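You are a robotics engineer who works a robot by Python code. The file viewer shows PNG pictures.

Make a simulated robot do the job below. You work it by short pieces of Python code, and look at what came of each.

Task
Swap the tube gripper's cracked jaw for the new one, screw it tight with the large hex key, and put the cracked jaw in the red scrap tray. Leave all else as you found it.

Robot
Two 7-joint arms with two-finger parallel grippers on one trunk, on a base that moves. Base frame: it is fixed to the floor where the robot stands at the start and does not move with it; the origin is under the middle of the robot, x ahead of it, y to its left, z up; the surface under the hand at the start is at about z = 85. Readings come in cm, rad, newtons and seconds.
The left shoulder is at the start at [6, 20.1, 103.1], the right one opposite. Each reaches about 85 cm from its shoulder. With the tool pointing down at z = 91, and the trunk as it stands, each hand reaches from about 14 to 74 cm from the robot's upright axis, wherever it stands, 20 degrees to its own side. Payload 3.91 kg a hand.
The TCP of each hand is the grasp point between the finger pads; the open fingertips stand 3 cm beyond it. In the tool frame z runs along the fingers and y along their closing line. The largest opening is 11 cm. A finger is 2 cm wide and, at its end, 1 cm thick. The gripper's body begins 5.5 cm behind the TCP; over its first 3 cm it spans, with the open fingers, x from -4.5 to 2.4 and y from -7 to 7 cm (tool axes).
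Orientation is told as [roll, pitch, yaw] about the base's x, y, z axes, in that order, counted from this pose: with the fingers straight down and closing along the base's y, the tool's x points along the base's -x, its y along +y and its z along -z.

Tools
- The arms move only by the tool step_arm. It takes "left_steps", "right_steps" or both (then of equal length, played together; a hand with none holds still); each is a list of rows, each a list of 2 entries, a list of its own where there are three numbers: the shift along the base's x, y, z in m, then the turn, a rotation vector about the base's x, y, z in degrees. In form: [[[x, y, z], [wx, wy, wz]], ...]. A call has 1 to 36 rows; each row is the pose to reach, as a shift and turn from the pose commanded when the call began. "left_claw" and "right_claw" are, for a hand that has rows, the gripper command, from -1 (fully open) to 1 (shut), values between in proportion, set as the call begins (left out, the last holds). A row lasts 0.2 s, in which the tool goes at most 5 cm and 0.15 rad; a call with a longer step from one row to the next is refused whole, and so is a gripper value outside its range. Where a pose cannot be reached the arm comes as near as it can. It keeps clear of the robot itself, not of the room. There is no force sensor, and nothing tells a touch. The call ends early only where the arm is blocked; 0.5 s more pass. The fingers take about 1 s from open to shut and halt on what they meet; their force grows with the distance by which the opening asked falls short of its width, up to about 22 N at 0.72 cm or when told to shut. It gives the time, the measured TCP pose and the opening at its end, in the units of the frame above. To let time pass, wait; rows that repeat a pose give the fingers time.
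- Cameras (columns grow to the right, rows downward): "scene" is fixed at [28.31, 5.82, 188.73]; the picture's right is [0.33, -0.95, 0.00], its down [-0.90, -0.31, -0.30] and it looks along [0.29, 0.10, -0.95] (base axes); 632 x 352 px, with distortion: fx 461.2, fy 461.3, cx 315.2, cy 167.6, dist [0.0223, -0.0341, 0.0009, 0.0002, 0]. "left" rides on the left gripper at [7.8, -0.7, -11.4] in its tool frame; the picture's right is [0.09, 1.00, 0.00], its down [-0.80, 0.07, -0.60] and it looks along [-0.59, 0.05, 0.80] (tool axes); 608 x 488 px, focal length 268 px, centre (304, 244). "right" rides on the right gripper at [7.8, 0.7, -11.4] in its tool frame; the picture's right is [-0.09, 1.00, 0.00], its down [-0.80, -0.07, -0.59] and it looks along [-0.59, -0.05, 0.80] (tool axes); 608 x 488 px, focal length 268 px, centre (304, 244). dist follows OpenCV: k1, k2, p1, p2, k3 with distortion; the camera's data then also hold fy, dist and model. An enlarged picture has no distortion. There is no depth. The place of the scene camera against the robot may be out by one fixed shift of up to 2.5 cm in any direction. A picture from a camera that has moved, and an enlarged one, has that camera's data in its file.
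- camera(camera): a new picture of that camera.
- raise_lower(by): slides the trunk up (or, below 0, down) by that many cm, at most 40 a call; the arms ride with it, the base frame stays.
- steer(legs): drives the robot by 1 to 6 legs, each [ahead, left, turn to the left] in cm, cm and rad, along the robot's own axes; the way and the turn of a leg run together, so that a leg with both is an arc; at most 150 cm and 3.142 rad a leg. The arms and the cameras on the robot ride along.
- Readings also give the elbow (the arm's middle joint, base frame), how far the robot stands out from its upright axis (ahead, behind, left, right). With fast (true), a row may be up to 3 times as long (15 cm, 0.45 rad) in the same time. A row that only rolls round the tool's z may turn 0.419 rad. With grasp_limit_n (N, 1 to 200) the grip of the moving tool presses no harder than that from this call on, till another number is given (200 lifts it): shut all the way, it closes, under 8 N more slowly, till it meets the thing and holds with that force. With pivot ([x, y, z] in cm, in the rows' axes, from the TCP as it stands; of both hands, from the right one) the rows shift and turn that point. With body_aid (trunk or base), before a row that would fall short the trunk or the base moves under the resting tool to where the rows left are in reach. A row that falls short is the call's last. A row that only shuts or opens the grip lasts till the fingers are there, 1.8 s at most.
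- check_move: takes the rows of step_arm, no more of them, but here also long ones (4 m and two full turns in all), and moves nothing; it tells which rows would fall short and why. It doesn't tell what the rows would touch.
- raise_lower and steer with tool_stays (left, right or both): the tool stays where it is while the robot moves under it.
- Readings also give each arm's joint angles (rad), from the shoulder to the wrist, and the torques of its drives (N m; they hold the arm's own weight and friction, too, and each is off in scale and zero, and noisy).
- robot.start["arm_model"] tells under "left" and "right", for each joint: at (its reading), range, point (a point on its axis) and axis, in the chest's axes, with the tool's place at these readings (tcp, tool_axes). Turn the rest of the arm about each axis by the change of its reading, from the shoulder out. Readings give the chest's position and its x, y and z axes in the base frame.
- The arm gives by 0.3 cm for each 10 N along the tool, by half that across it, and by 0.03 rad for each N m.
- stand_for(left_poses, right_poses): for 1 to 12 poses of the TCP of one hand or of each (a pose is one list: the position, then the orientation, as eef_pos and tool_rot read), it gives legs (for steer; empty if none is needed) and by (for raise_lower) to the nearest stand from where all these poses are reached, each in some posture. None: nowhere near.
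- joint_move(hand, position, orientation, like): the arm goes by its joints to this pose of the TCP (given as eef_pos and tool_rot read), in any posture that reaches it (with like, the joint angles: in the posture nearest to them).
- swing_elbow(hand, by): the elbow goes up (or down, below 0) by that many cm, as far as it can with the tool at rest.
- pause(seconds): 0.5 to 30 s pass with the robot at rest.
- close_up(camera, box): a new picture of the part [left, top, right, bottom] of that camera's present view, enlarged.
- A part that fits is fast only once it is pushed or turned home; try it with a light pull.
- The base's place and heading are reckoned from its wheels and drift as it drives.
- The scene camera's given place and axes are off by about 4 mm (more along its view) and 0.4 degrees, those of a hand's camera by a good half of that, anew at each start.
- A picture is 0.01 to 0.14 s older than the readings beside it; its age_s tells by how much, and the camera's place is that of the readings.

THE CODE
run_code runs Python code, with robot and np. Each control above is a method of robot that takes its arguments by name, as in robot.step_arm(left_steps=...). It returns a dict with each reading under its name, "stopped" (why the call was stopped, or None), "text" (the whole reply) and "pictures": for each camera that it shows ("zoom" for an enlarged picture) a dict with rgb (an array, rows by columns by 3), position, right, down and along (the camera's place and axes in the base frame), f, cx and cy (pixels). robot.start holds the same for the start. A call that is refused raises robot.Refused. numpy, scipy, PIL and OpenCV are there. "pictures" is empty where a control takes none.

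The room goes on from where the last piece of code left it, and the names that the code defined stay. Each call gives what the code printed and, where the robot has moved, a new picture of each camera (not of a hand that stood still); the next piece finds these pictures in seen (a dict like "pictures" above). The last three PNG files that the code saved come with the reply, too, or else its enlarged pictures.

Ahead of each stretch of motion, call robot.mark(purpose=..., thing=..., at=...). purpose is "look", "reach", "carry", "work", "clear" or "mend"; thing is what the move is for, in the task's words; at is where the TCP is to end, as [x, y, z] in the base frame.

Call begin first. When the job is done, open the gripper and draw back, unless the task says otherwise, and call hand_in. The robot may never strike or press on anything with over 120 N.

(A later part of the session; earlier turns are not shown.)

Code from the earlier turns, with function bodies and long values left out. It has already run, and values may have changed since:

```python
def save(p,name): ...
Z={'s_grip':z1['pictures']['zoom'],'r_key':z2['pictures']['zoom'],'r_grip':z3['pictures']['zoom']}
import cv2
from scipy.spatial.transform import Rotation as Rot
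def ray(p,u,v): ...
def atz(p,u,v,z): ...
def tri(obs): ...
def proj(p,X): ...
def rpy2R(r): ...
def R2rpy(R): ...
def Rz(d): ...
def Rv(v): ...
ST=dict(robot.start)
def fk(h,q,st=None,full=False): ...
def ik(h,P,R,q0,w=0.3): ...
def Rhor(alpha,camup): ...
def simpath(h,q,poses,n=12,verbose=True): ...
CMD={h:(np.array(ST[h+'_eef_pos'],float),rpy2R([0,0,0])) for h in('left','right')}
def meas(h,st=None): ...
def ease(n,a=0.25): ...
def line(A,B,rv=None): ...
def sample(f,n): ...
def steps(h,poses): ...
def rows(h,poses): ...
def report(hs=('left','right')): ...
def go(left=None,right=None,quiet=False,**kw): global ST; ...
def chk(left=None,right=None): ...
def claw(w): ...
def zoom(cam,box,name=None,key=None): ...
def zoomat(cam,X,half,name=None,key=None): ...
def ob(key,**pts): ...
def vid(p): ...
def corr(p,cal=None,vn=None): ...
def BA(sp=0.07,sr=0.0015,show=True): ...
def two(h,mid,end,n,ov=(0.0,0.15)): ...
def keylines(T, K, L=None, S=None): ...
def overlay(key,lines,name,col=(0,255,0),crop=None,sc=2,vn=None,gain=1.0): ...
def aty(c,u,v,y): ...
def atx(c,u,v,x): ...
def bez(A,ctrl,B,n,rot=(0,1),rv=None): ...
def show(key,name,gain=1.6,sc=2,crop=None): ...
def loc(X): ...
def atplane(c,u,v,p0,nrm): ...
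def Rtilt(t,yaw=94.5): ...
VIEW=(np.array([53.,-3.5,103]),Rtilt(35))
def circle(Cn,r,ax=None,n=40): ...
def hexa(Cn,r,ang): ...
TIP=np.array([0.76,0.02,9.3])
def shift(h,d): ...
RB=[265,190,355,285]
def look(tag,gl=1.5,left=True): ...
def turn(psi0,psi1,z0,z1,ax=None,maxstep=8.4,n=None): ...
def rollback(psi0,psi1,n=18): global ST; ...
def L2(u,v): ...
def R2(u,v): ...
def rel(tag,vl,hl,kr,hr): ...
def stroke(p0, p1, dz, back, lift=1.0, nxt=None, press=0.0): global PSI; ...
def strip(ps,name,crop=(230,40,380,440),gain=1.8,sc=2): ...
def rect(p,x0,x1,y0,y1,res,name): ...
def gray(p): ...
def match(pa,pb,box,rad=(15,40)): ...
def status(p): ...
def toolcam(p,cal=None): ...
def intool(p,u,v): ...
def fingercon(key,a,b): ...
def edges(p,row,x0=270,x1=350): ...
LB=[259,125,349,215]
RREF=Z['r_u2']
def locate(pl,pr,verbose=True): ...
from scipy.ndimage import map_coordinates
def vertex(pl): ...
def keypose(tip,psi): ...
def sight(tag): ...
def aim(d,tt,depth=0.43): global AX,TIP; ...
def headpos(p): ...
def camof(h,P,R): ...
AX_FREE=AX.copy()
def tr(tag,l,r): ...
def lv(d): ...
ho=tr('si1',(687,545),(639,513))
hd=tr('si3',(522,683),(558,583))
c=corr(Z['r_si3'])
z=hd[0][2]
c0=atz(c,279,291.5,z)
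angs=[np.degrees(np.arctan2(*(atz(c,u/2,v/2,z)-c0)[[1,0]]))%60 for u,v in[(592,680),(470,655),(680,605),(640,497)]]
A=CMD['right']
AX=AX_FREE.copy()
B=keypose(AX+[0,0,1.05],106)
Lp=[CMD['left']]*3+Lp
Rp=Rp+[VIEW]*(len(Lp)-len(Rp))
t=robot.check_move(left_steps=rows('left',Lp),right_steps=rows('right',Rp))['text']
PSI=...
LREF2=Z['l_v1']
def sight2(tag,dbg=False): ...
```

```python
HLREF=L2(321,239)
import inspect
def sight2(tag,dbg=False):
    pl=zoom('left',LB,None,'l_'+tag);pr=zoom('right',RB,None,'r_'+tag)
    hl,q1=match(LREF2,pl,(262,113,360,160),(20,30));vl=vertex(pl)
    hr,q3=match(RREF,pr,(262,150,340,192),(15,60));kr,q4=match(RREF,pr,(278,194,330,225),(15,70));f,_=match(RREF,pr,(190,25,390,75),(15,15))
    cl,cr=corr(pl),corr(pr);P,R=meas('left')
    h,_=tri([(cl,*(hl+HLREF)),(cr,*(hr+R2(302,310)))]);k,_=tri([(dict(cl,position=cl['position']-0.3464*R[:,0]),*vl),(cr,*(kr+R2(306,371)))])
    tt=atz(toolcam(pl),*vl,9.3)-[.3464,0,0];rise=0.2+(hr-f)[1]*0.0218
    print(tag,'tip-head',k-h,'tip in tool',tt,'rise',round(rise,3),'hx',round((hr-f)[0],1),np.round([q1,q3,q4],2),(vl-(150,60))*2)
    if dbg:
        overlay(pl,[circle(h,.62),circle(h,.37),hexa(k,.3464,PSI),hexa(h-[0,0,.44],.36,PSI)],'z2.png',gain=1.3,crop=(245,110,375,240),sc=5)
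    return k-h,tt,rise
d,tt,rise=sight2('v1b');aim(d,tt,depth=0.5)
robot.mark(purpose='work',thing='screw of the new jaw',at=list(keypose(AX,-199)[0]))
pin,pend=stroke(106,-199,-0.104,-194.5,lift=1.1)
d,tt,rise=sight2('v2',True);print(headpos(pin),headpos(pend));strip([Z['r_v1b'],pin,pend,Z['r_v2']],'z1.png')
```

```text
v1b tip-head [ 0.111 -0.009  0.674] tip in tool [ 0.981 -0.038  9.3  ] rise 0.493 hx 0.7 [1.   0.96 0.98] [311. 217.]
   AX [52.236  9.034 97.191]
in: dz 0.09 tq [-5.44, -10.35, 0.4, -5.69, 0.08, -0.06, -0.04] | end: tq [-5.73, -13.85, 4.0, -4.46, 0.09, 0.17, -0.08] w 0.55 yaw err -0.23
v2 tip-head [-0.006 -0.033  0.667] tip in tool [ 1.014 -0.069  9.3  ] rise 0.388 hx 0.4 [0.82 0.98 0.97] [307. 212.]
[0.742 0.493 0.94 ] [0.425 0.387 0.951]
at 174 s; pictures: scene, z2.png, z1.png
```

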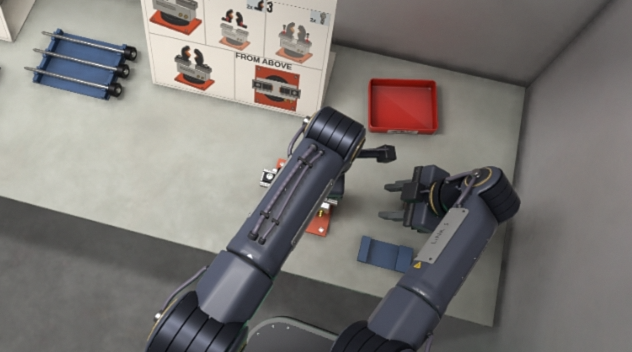

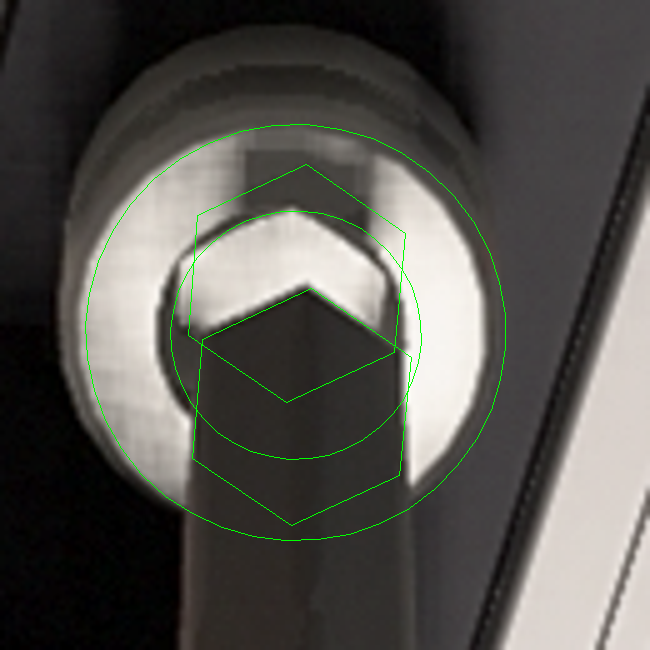

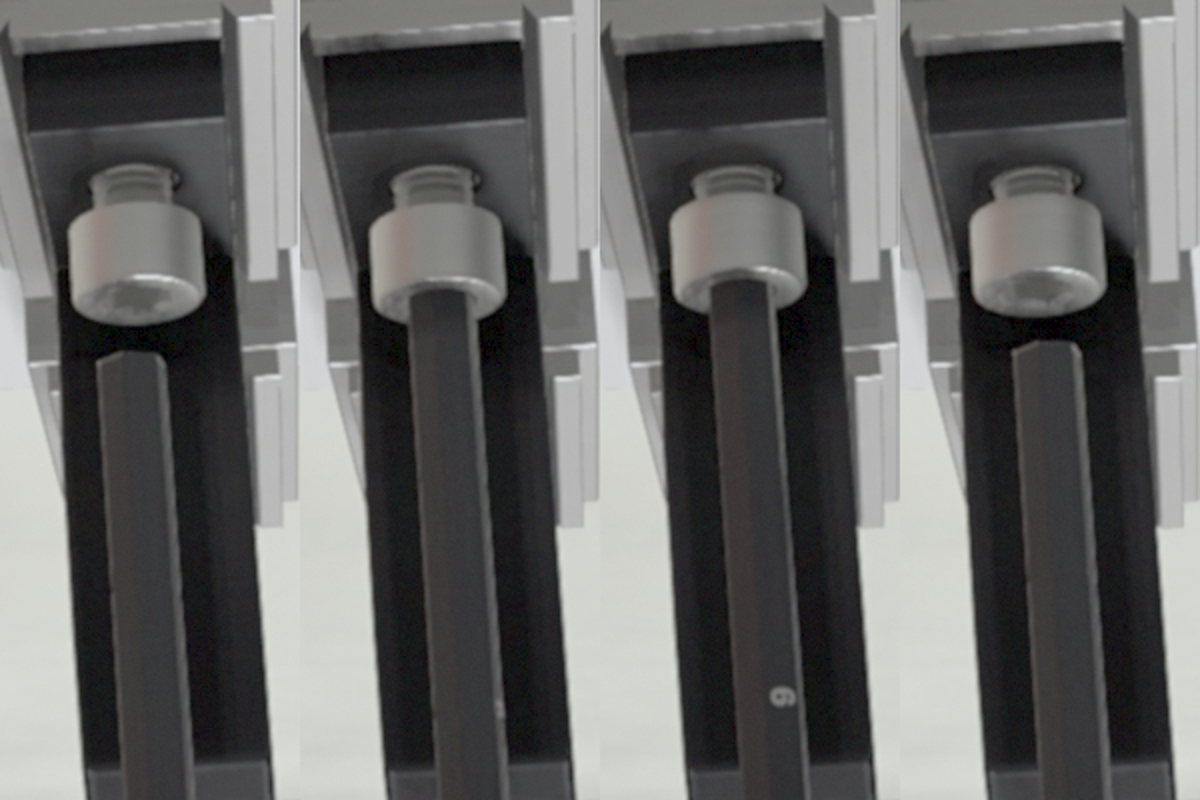

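```python
def headcirc(pl):
    g=cv2.GaussianBlur(np.sqrt(gray(pl)),(0,0),0.7);a=np.radians(np.r_[np.arange(-55,50,5),np.arange(130,236,5)]);best=(-1e9,)
    for r in(39.5,40.25,41,41.75):
        for u in np.arange(295,320,.5):
            vs=np.arange(165,200,.5)[:,None]
            f=lambda rr: map_coordinates(g,[vs+rr*.985*np.sin(a),u+rr*np.cos(a)+0*vs],order=1)
            s=np.minimum(f(r-1.3)-f(r+1.3),3).mean(1);j=s.argmax()
            if s[j]>best[0]: best=(s[j],u,vs[j,0],r)
    return np.array(best[1:3]),best[0],best[3]
for tg in('v1b','v2'): print(headcirc(Z['l_'+tg]))
def sight2(tag,dbg=False):
    pl=zoom('left',LB,None,'l_'+tag);pr=zoom('right',RB,None,'r_'+tag)
    hl,q1,_=headcirc(pl);vl=vertex(pl)
    hr,q3=match(RREF,pr,(262,150,340,192),(15,60));kr,q4=match(Z['r_v1b'],pr,(270,208,322,240),(25,70));f,_=match(RREF,pr,(190,25,390,75),(15,15))
    cl,cr=corr(pl),corr(pr);P,R=meas('left')
    h,e1=tri([(cl,*hl),(cr,*(hr+R2(301.5,310)))]);k,e2=tri([(dict(cl,position=cl['position']-0.3464*R[:,0]),*vl),(cr,*(kr+R2(292,402.5)))])
    tt=atz(toolcam(pl),*vl,9.3)-[.3464,0,0];rise=0.2+(hr-f)[1]*0.0218
    print(tag,'tip-head',k-h,e1[0],e2[0],'tip in tool',tt,'rise',round(rise,3),'hx',round((hr-f)[0],1),np.round([q1,q3,q4],2))
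    if dbg: overlay(pl,[circle(h,.62),circle(h,.37),hexa(k,.3464,PSI)],'z2.png',gain=1.3,crop=(245,110,375,240),sc=5)
    return k-h,tt,rise
d,tt,rise=sight2('v2',True)
```

```text
(array([309.5, 179. ]), np.float32(2.9198341), 40.25)
(array([300., 175.]), np.float32(3.0), 40.25)
v2 tip-head [-0.034 -0.019  0.647] 0.047 0.062 tip in tool [ 1.014 -0.069  9.3  ] rise 0.388 hx 0.4 [3.   0.98 0.98]
at 174 s; pictures: z2.png
```

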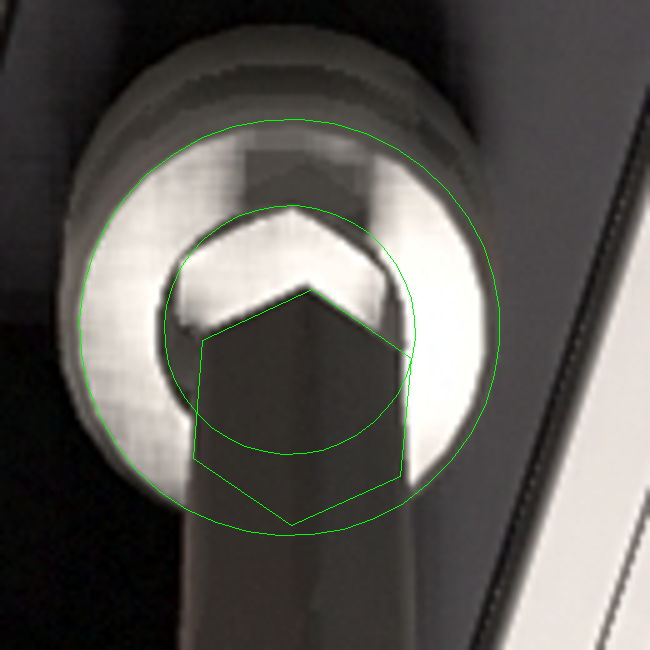

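```python
def vertex(pl):
    g=cv2.GaussianBlur(np.sqrt(gray(pl)),(0,0),0.7);best=(-1e9,0,0);t=np.linspace(0.08,0.7,12)
    ex=np.r_[-21.5*t,19*t];ey=np.r_[9.5*t,13*t];vs=np.arange(150,205,.25)[:,None]
    for u in np.arange(300,313,.25):
        f=lambda dv,s=1: map_coordinates(g,[vs+ey+dv,u+ex*s+0*vs],order=1)
        s=(f(-1.2)-f(1.2)).mean(1)-0.6*(f(4,.8).mean(1)+f(10,.8).mean(1))/2;j=s.argmax()
        if s[j]>best[0]: best=(s[j],u,vs[j,0])
    return np.array(best[1:])
def headcirc(pl):
    g=cv2.GaussianBlur(np.sqrt(gray(pl)),(0,0),0.7);a=np.radians(np.r_[np.arange(-55,50,5),np.arange(130,236,5)]);best=(-1e9,)
    for r in(39.75,40.25,40.75):
        for u in np.arange(295,320,.25):
            vs=np.arange(165,200,.25)[:,None]
            f=lambda rr: map_coordinates(g,[vs+rr*.985*np.sin(a),u+rr*np.cos(a)+0*vs],order=1)
            s=(f(r-1.1)-f(r+1.1)).mean(1);j=s.argmax()
            if s[j]>best[0]: best=(s[j],u,vs[j,0],r)
    return np.array(best[1:3]),best[0],best[3]
for tg in('v1b','v2'): print(vertex(Z['l_'+tg]),headcirc(Z['l_'+tg]))
d,tt,rise=sight2('v2');pics=[]
for i in(3,4,5):
    if np.abs(d[:2]).max()>0.2 or abs(tt[1])>0.08: print('odd reading, stop');break
    aim(d,tt,depth=0.45);last=rise
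    pin,pend=stroke(106,-199,-0.104,-194.5,lift=1.05)
    d,tt,rise=sight2('v%d'%i,True);pics+=[pin,Z['r_v%d'%i]]
    if last-rise<0.07: print('little advance, stop');break
strip(pics,'z1.png',crop=(245,60,365,460))
```

```text
[306. 167.] (array([310.25, 178.75]), np.float32(4.903163), 40.75)
[306.   166.75] (array([300.75, 175.5 ]), np.float32(5.1689434), 40.75)
v2 tip-head [-0.045 -0.026  0.651] 0.041 0.044 tip in tool [ 1.007 -0.033  9.3  ] rise 0.388 hx 0.4 [4.8  0.98 0.98]
   AX [52.283  9.035 97.086]
in: dz 0.1 tq [-5.66, -11.16, 0.62, -5.55, 0.14, 0.03, -0.07] | end: tq [-6.43, -13.96, 3.91, -5.05, -0.13, -0.46, 0.0] w 0.55 yaw err -0.11
v3 tip-head [-0.019 -0.001  0.517] 0.023 0.027 tip in tool [ 1.007 -0.033  9.3  ] rise 0.291 hx 0.2 [4.58 0.97 0.91]
   AX [52.302  9.036 97.065]
in: dz 0.2 tq [-5.59, -11.67, 0.37, -5.25, 0.06, -0.14, -0.1] | end: tq [-6.48, -13.0, 3.86, -5.65, -0.02, -0.19, -0.01] w 0.55 yaw err -0.23
v4 tip-head [0.051 0.018 0.604] 0.053 0.054 tip in tool [ 1.017 -0.038  9.3  ] rise 0.182 hx -0.2 [4.73 0.97 0.98]
   AX [52.258  9.009 96.957]
in: dz -0.0 tq [-5.66, -10.74, 0.38, -5.49, 0.09, -0.03, -0.01] | end: tq [-5.81, -12.64, 3.94, -4.1, 0.22, -0.31, -0.08] w 0.55 yaw err -0.17
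v5 tip-head [ 0.035 -0.04   0.639] 0.03 0.034 tip in tool [ 1.041 -0.043  9.3  ] rise 0.078 hx -0.5 [4.84 0.96 0.98]
at 217 s; pictures: scene, left, z2.png, z1.png
```

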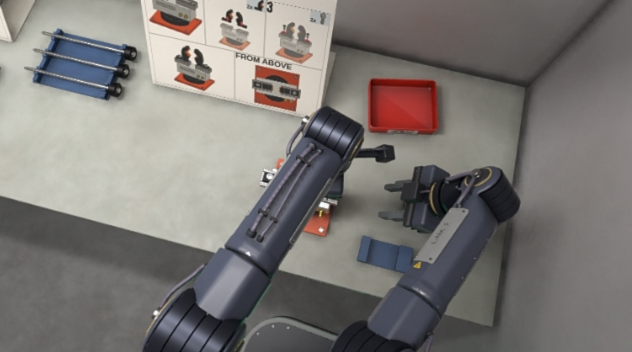

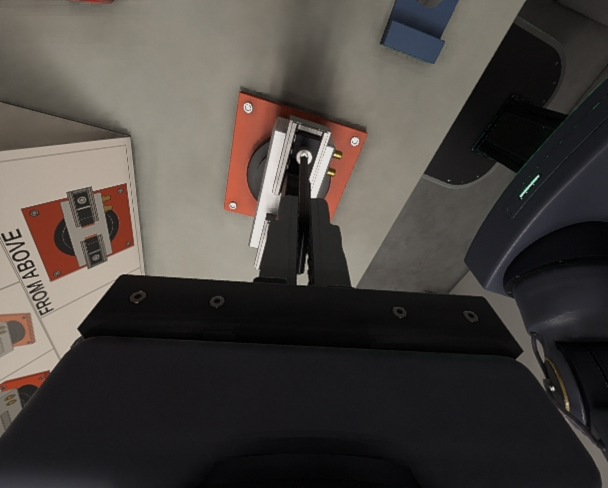

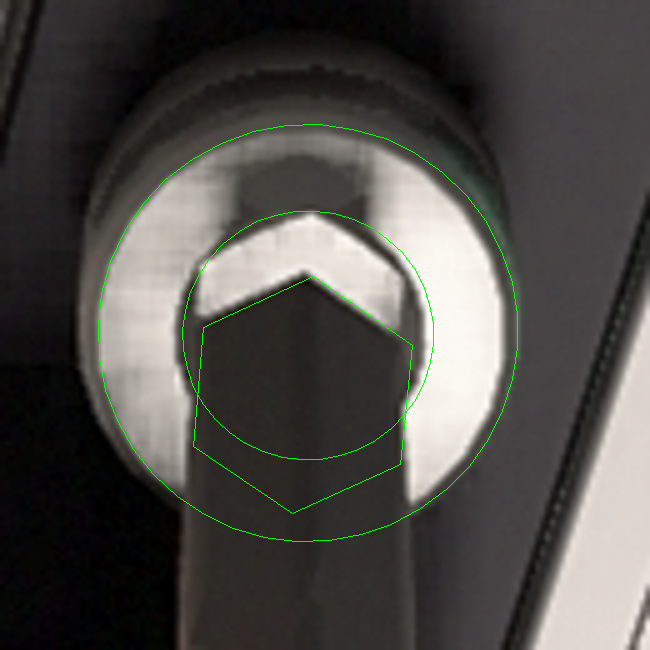

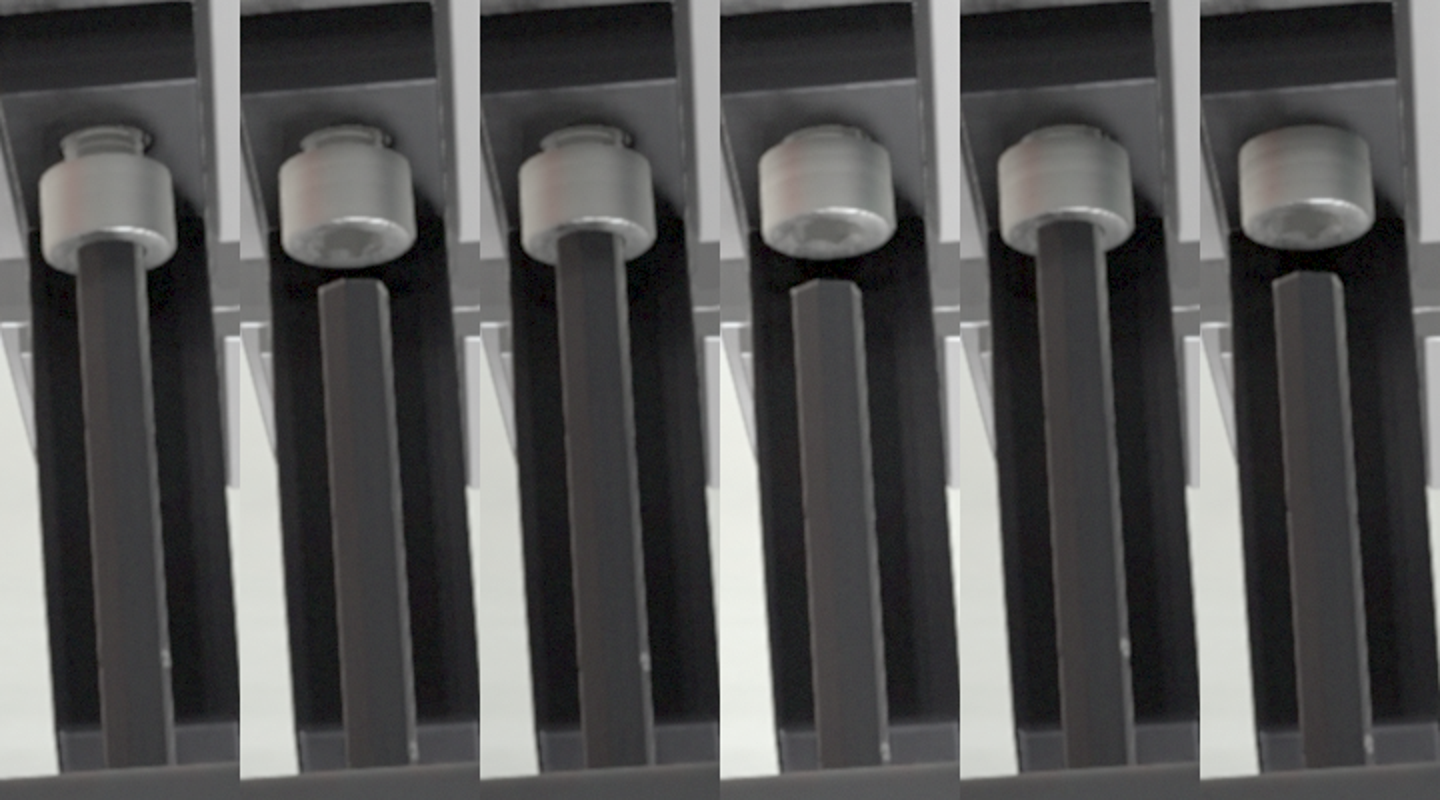

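```python
def risek(p):
    f,_=match(RREF,p,(190,25,390,75),(15,15));a,qa=match(RREF,p,(262,150,282,185),(10,40));b,qb=match(RREF,p,(318,150,340,185),(10,40));return np.round([0.2+(a-f)[1]*0.0218,0.2+(b-f)[1]*0.0218],3)
f,_=match(RREF,Z['r_key6'],(190,25,390,75),(15,15));hr,_=match(RREF,Z['r_key6'],(262,150,340,192),(15,60));print('original seated',0.2+(hr-f)[1]*0.0218,risek(Z['r_key6']),risek(Z['r_in1']),'now',risek(Z['r_v5']))
aim(d,tt,depth=0.47)
h0=(CMD['left'][0]+CMD['left'][1]@TIP)
go(left=[keypose(AX+(h0-AX)*[f**3,f**3,f],106) for f in(0.65,0.3,0.08,0)])
def feel():
    p=zoom('right',RB);print('psi',PSI,'tq5-7',ST['left_joint torques'][4:],'tq2',ST['left_joint torques'][1],'w',ST['left_width'],'yaw err',np.degrees(Rot.from_matrix(meas('left')[1]@CMD['left'][1].T).as_rotvec())[2].round(2),'rise',risek(p));return p
p0=feel()
if ST['left_eef_pos'][2]-CMD['left'][0][2]<0.3:
    go(left=turn(106,-100,AX[2],AX[2]-0.07),quiet=True);AX[2]-=0.07;PSI=-100
    p1=feel();pl=zoom('left',[249,140,359,285]);strip([p0,p1],'z1.png');show(pl,'z2.png',2.0,2,crop=(150,0,450,488))
```

```text
original seated 0.0148496091336012 [0.026 0.009] [0.026 0.017] now [0.072 0.079]
   AX [52.236  9.027 96.794]
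left P [ 51.73   9.74 106.61] dP [-0.227 -0.101  0.5  ] dR(deg) [-0.277  0.04  -0.116] w 0.55 
   q [-0.731, 0.672, -0.613, 1.251, 0.014, 1.398, 2.059] tq [-4.07, -7.71, 0.75, -2.92, 0.31, -0.31, -0.12] elbow [21.68, 16.19, 132.68]
clock 217.6 chest [0.18, 0.01, 103.21] stopped None
psi 106 tq5-7 [0.31, -0.31, -0.12] tq2 -7.71 w 0.55 yaw err -0.12 rise [0.065 0.081]
at 218 s; pictures: scene, left, 256_zoom.png
```

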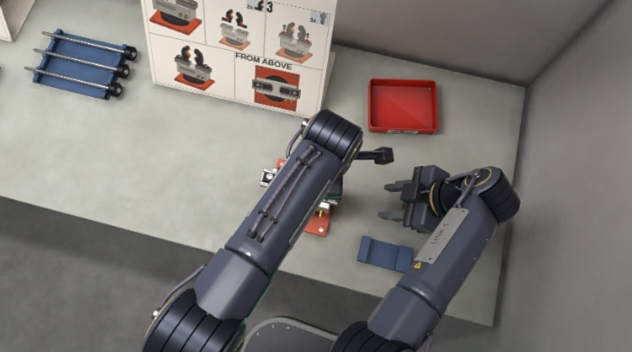

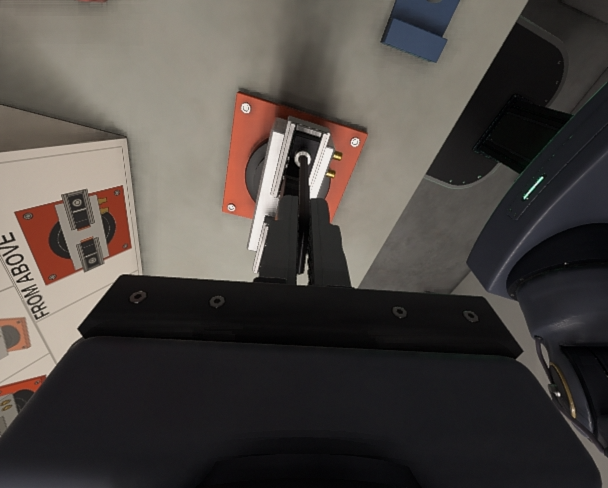

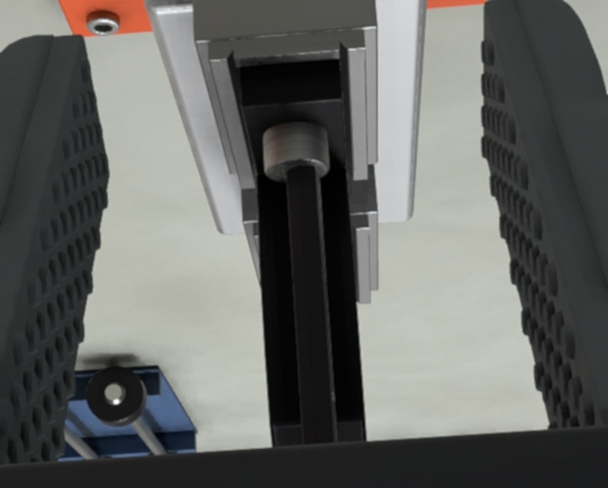

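```python
pl=zoom('left',LB,None,'l_c1');pr=zoom('right',RB,None,'r_c1')
hl,q1,_=headcirc(pl);vl=vertex(pl);print(hl,vl)
tc=toolcam(pl);hh=atz(tc,*hl,9.27);kk=atz(tc,*vl,9.3)-[.3464,0,0];print('head in tool',hh,'tip',kk,'world tip-head',meas('left')[1]@(kk-hh))
show(pl,'z1.png',1.3,6,crop=(245,110,375,240));show(pr,'z2.png',1.8,6,crop=(245,100,375,230))
```

```text
[297.75 185.  ] [306.25 165.  ]
head in tool [ 1.093 -0.128  9.27 ] tip [ 1.032 -0.032  9.3  ] world tip-head [-0.11   0.034 -0.029]
at 218 s; pictures: z1.png, z2.png
```

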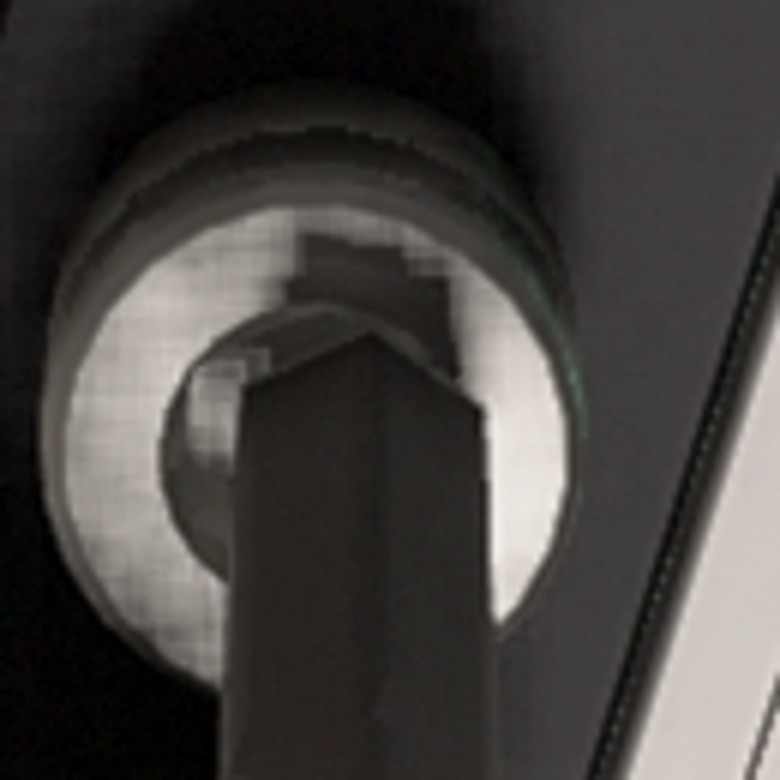

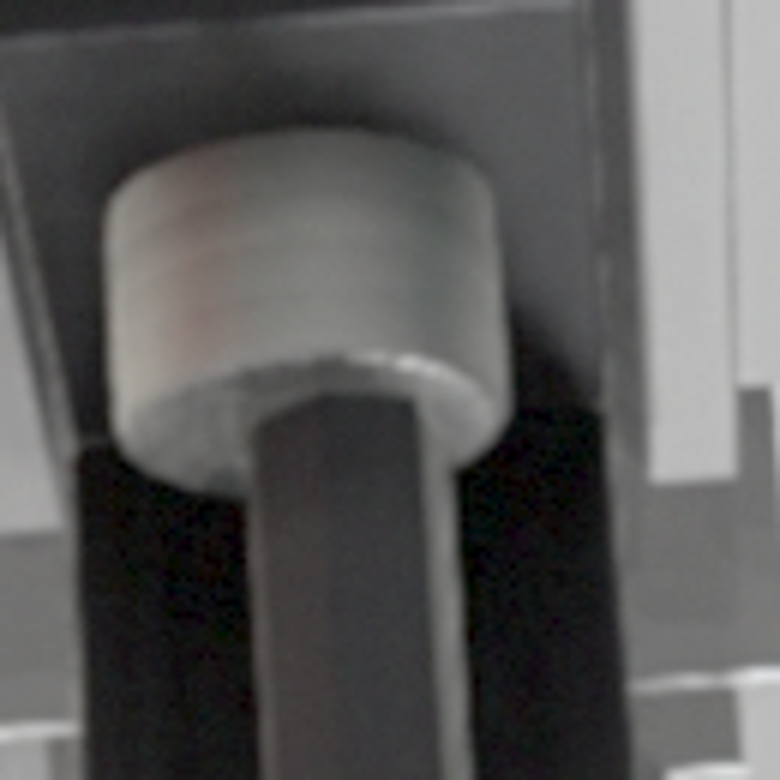

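```python
robot.mark(purpose='mend',thing='large hex key in the screw',at=list(keypose(AX,106)[0]))
go(left=[keypose(AX+[0,0,0.35],106),keypose(AX+[0.04,-0.01,0.62],106),keypose(AX+[0.08,-0.02,0.62],106)],quiet=True)
AX[:2]+=[0.08,-0.02]
pl=zoom('left',LB,None,'l_c2');pr=zoom('right',RB,None,'r_c2')
hl,q1,_=headcirc(pl);vl=vertex(pl);print(hl,vl)
tc=toolcam(pl)
for gap in(0.1,0.2):
    hh=atz(tc,*hl,9.3+gap);kk=atz(tc,*vl,9.3)-[.3464,0,0];print(gap,'world tip-head',meas('left')[1]@(kk-hh))
show(pl,'z1.png',1.3,5,crop=(245,110,375,240));show(pr,'z2.png',1.8,5,crop=(245,100,375,230))
```

```text
[306.5 184.5] [312.75 168.75]
0.1 world tip-head [-0.084  0.059  0.101]
0.2 world tip-head [-0.071  0.026  0.201]
at 218 s; pictures: scene, z1.png, z2.png
```

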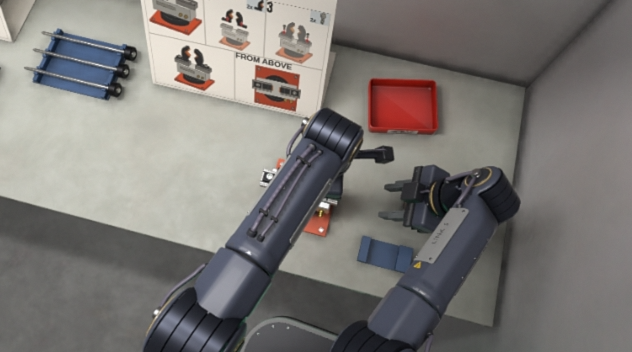

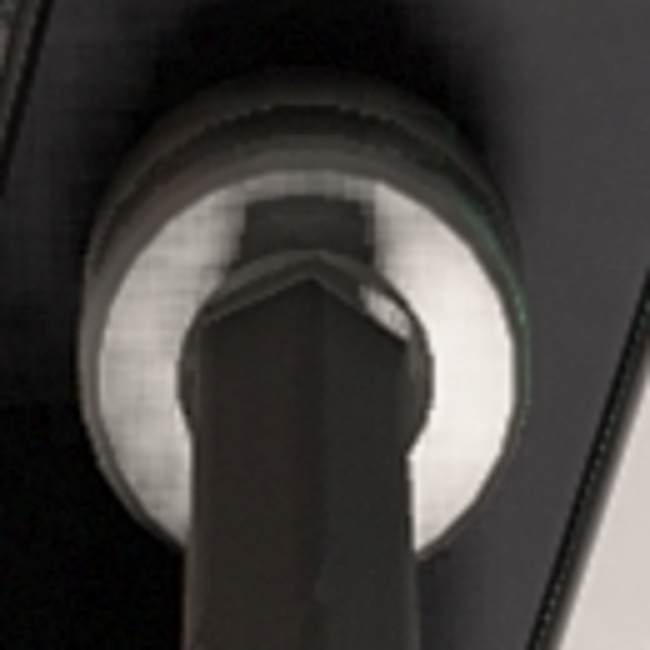

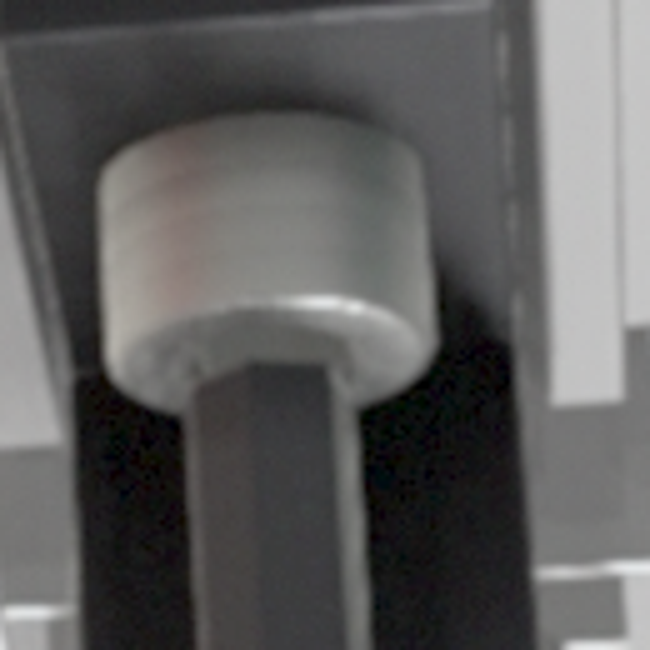

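```python
robot.mark(purpose='work',thing='screw of the new jaw',at=list(keypose(AX,-130)[0]))
go(left=[keypose(AX+[0,0,z],106) for z in(0.4,0.15,0)],quiet=True)
p0=feel();dz=ST['left_eef_pos'][2]-CMD['left'][0][2];print('dz',dz)
if dz<0.3:
    go(left=turn(106,-75,AX[2],AX[2]-0.055),quiet=True);AX[2]-=0.055;PSI=-75
    p1=feel();pl=zoom('left',[249,140,359,285]);strip([p0,p1],'z1.png');show(pl,'z2.png',2.0,2,crop=(150,0,450,488))
```

```text
psi 106 tq5-7 [0.22, -0.21, -0.08] tq2 -11.33 w 0.55 yaw err -0.17 rise [0.077 0.083]
dz -0.0600879533505605
psi -75 tq5-7 [-0.35, -0.56, -0.11] tq2 -12.3 w 0.57 yaw err -0.06 rise [0.019 0.023]
at 225 s; pictures: scene, left, z1.png, z2.png
```

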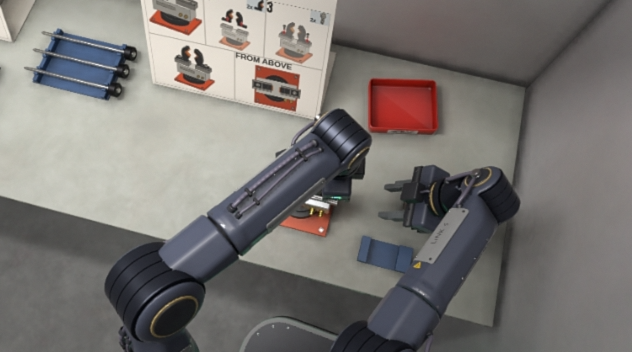

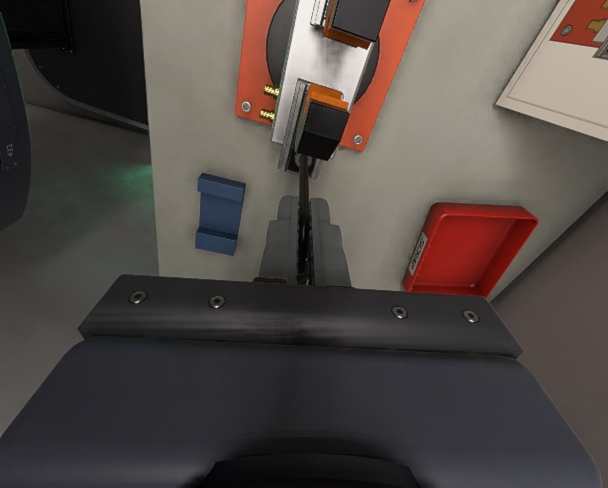

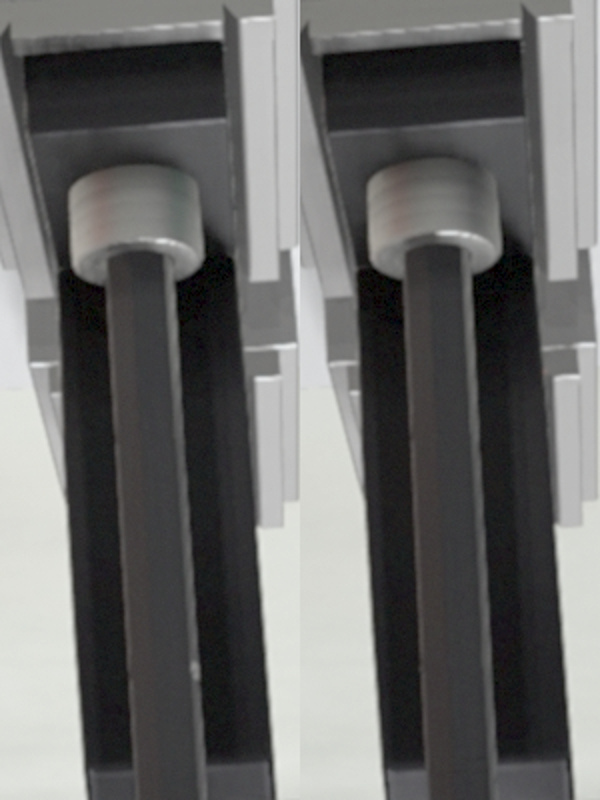

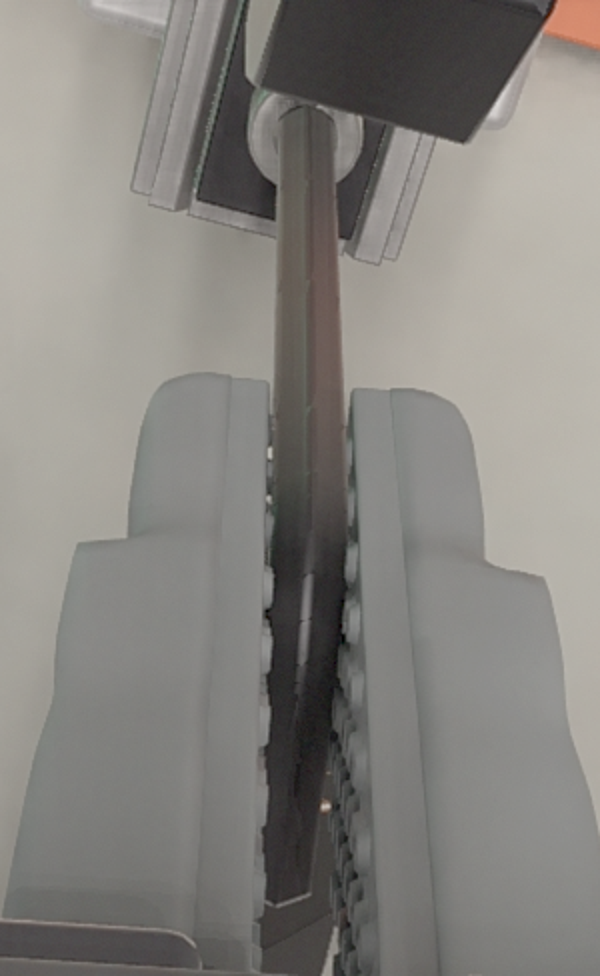

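```python
pics=[p1];pls=[pl]
for i in range(4):
    go(left=[keypose(AX,PSI-4),keypose(AX,PSI-8)],quiet=True);PSI-=8
    pics.append(feel());pls.append(zoom('left',[249,140,359,285]))
    if ST['left_width']>0.72 or abs(ST['left_joint torques'][6])>0.6: break
strip(pics,'z1.png',crop=(245,60,365,460));strip(pls,'z2.png',crop=(235,0,375,488),gain=2.0)
```

```text
psi -83 tq5-7 [-0.31, -0.39, -0.12] tq2 -12.7 w 0.57 yaw err -0.14 rise [0.015 0.023]
psi -91 tq5-7 [-0.18, -0.35, -0.03] tq2 -12.25 w 0.57 yaw err -0.1 rise [0.017 0.018]
psi -99 tq5-7 [-0.23, -0.45, -0.12] tq2 -12.84 w 0.57 yaw err -0.01 rise [0.011 0.017]
psi -107 tq5-7 [-0.3, -0.51, -0.13] tq2 -13.24 w 0.57 yaw err 0.14 rise [0.015 0.014]
at 228 s; pictures: scene, left, z1.png, z2.png
```

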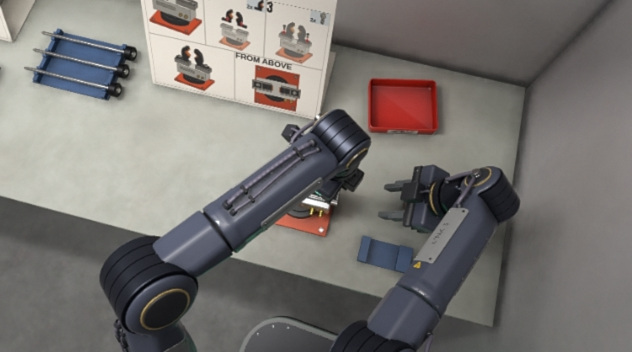

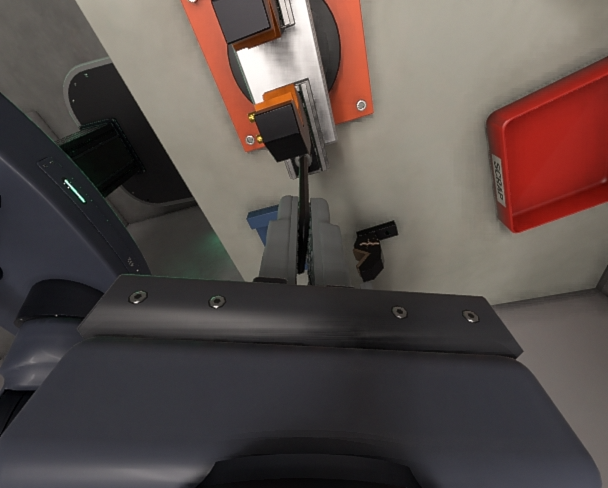

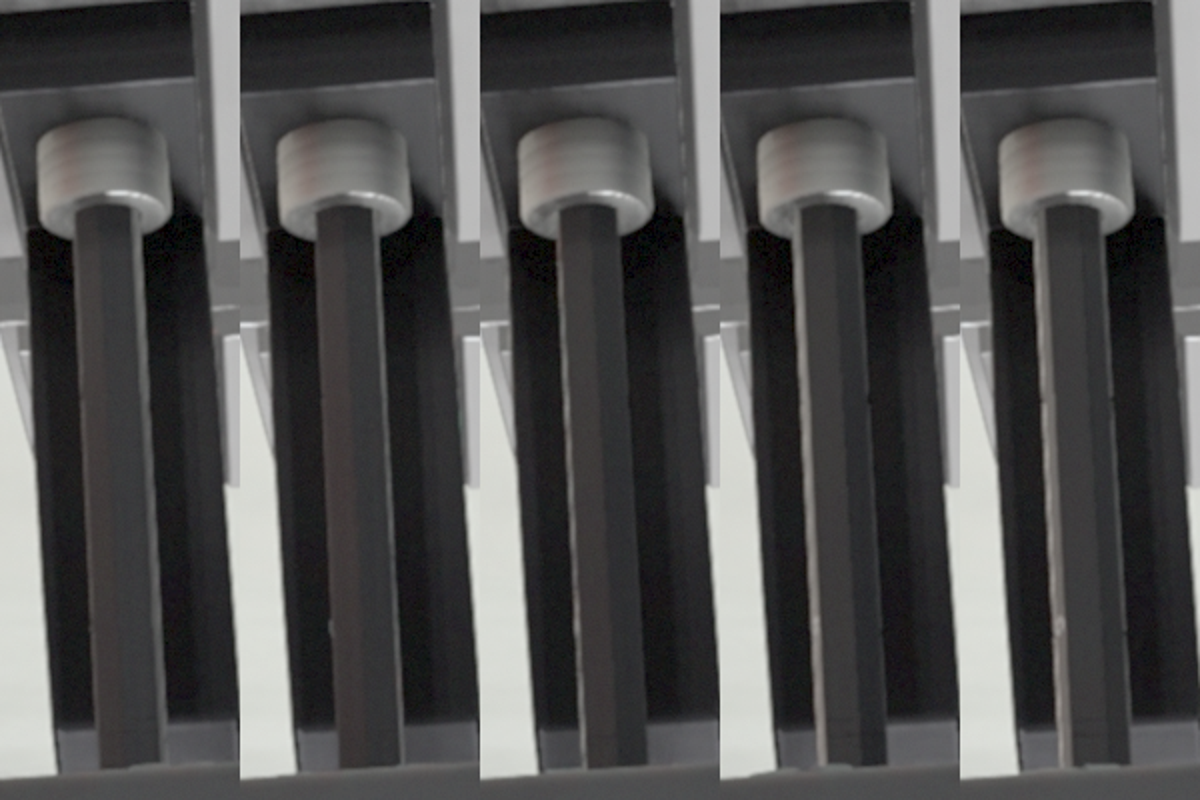

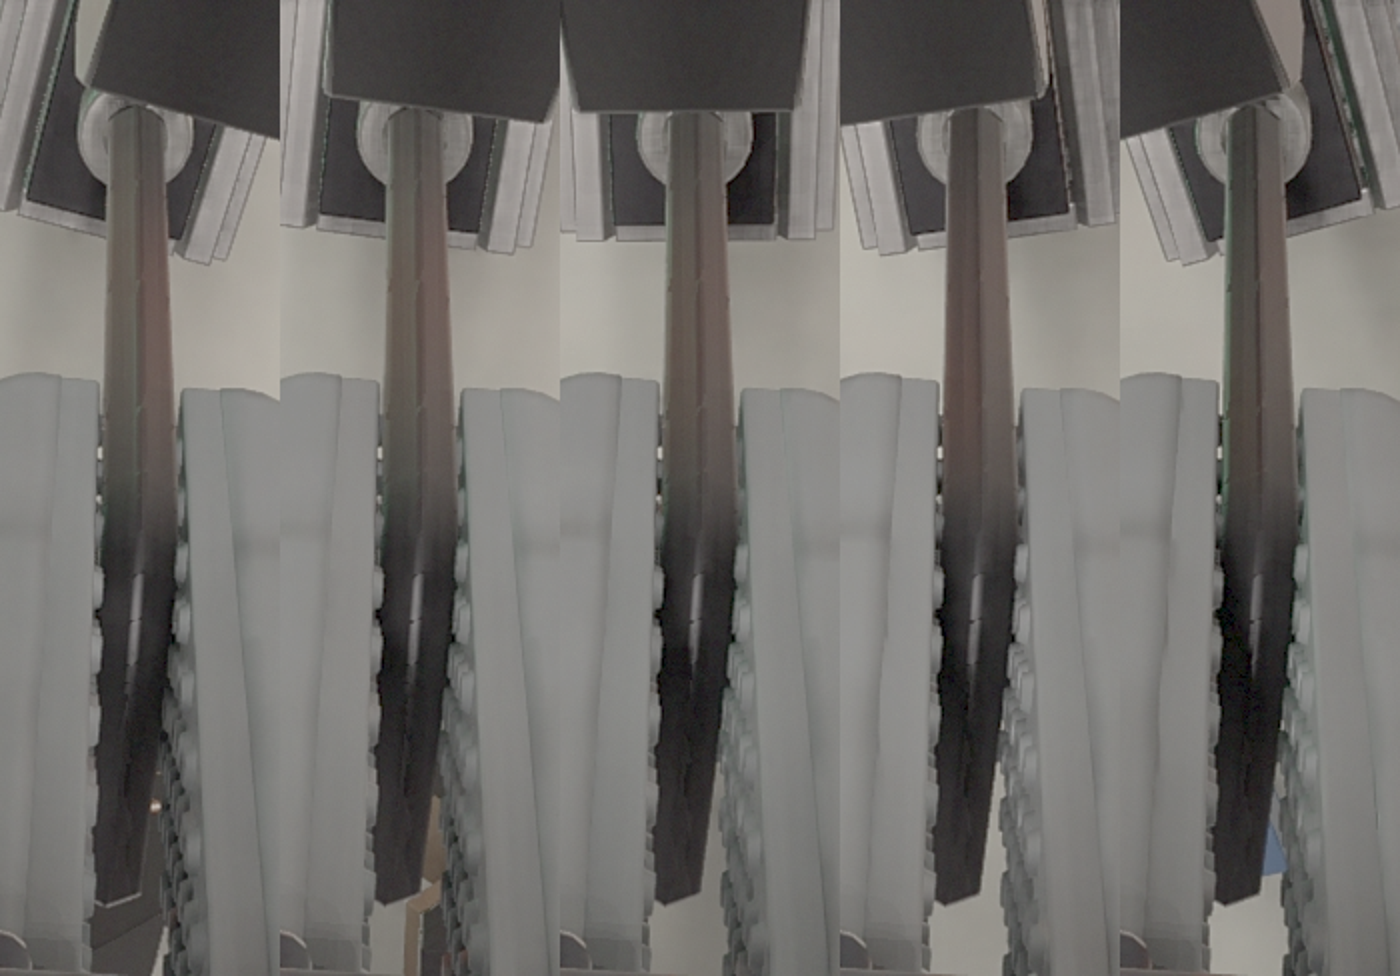

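```python
AX[0]-=0.04;AX[2]-=0.01
pics=[];pls=[]
for st_ in(16,12,10,10,10):
    go(left=[keypose(AX,PSI-st_*f) for f in(1/3,2/3,1)],quiet=True);PSI-=st_
    pics.append(feel());pls.append(zoom('left',[249,140,359,285]))
    if ST['left_width']>0.66 or abs(ST['left_joint torques'][6])>0.4: break
strip(pics,'z1.png',crop=(245,60,365,460));strip(pls,'z2.png',crop=(235,0,375,488),gain=2.0)
```

```text
psi -123 tq5-7 [-0.24, -0.53, -0.18] tq2 -12.28 w 0.57 yaw err 0.04 rise [0.019 0.021]
psi -135 tq5-7 [-0.21, -0.51, -0.26] tq2 -13.32 w 0.57 yaw err 0.18 rise [0.016 0.013]
psi -145 tq5-7 [0.19, -0.44, -0.29] tq2 -13.2 w 0.57 yaw err 0.66 rise [0.024 0.011]
psi -155 tq5-7 [0.12, -0.42, -0.35] tq2 -13.34 w 0.57 yaw err 0.29 rise [0.007 0.009]
psi -165 tq5-7 [0.32, -0.36, -0.38] tq2 -13.03 w 0.57 yaw err 0.67 rise [0.013 0.017]
at 232 s; pictures: scene, left, z1.png, z2.png
```

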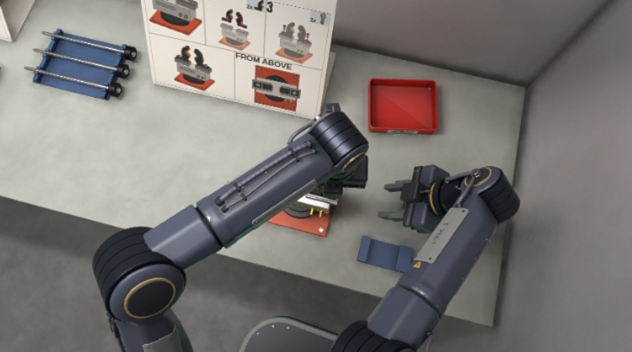

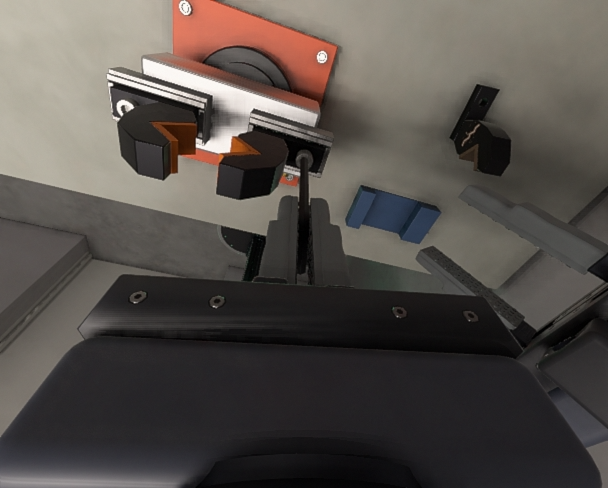

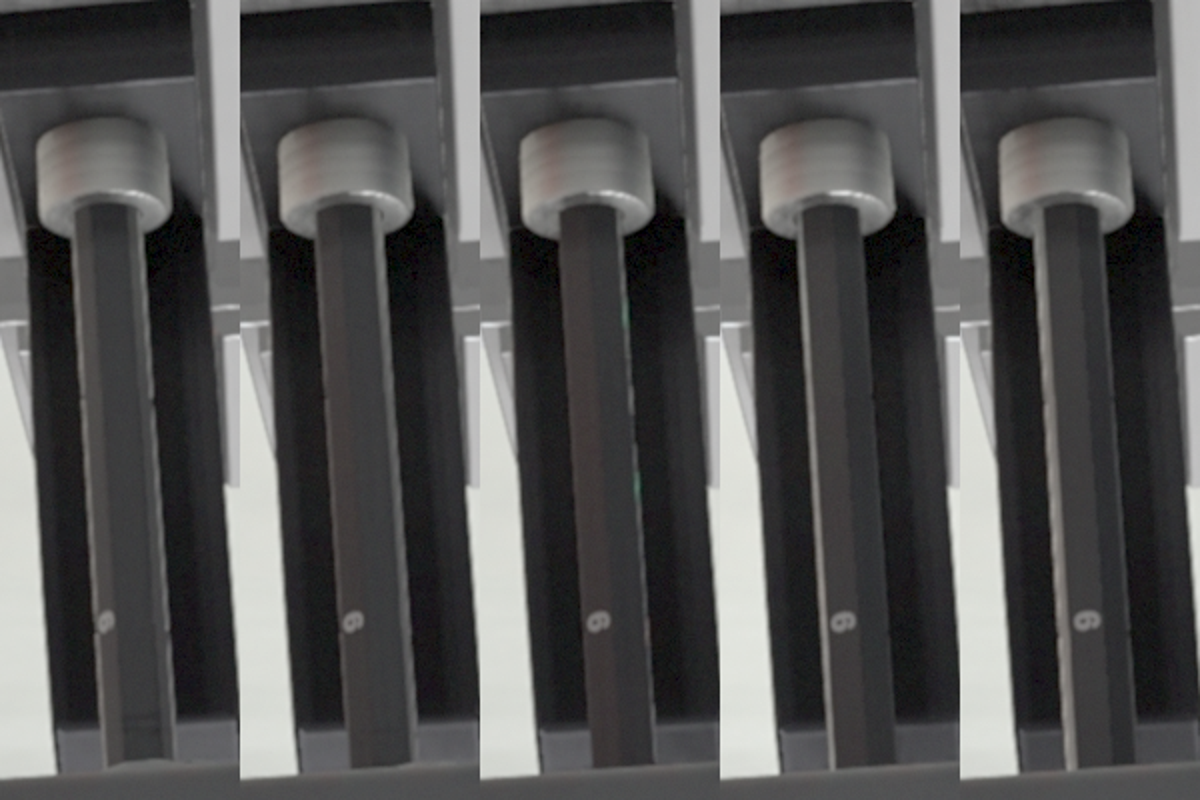

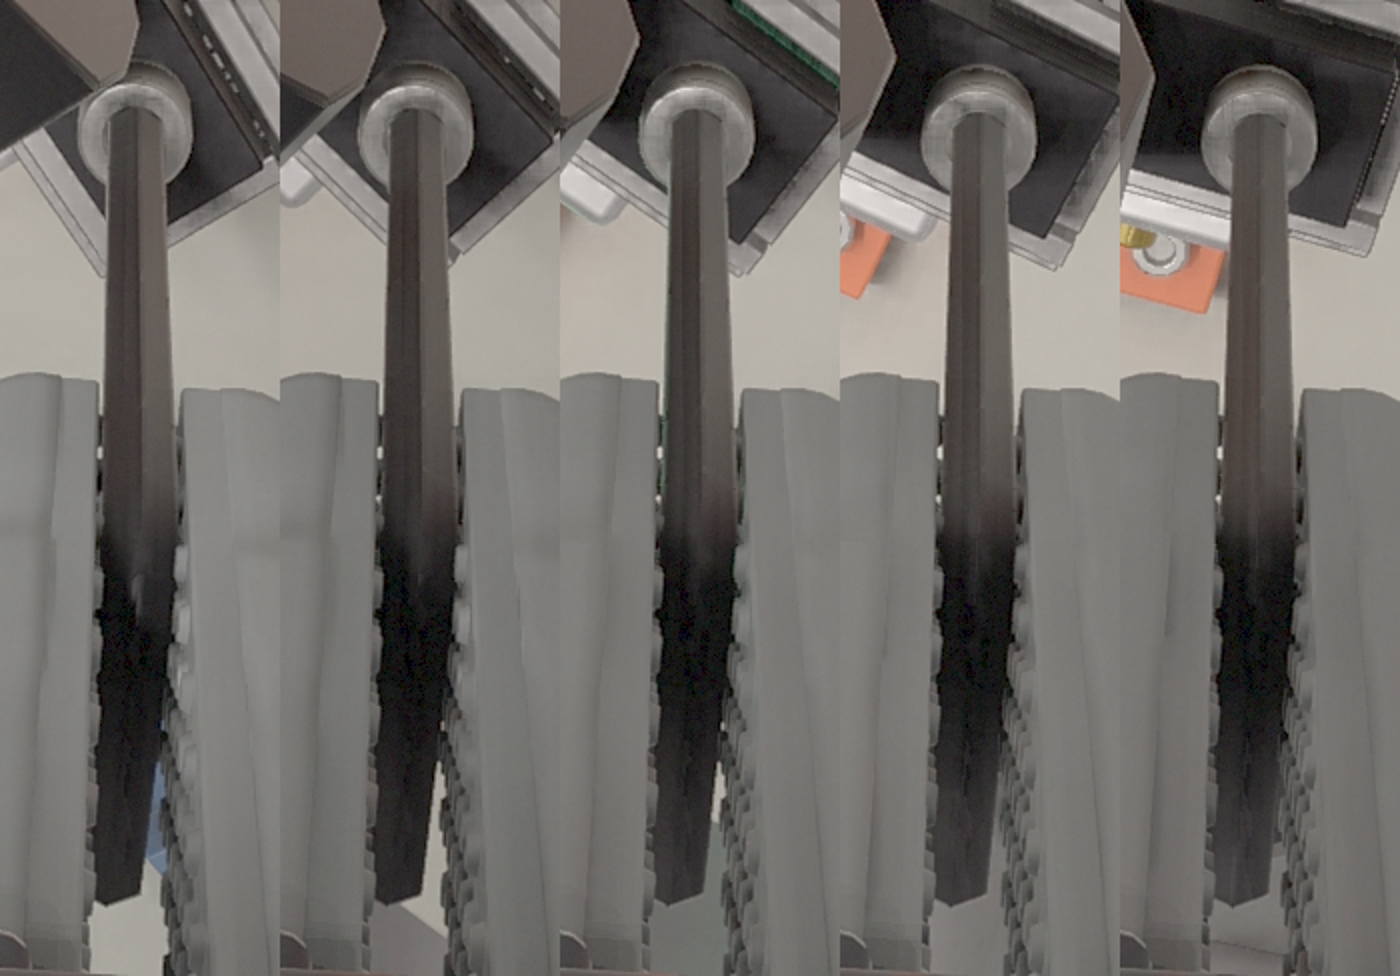

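```python
pics=[pics[-1]];pls=[pls[-1]]
for st_ in(10,10,9,8):
    go(left=[keypose(AX,PSI-st_*f) for f in(1/3,2/3,1)],quiet=True);PSI-=st_
    pics.append(feel());pls.append(zoom('left',[249,140,359,285]))
    if ST['left_width']>0.8 or abs(ST['left_joint torques'][6])>0.9: break
print(ST['left_joint angles'])
strip(pics,'z1.png',crop=(245,60,365,460));strip(pls,'z2.png',crop=(235,0,375,488),gain=2.0)
```

```text
psi -175 tq5-7 [0.43, 0.24, -0.43] tq2 -12.97 w 0.58 yaw err 0.64 rise [0.006 0.008]
psi -185 tq5-7 [0.56, 0.14, -0.5] tq2 -13.53 w 0.6 yaw err 0.95 rise [0.013 0.013]
psi -194 tq5-7 [0.38, 0.04, -0.41] tq2 -13.74 w 0.62 yaw err 0.61 rise [0.012 0.009]
psi -202 tq5-7 [0.05, -0.07, -0.55] tq2 -13.08 w 0.67 yaw err 0.76 rise [0.003 0.008]
[-0.091, 0.658, 0.508, 1.262, -0.602, 1.525, -2.871]
at 236 s; pictures: scene, left, z1.png, z2.png
```

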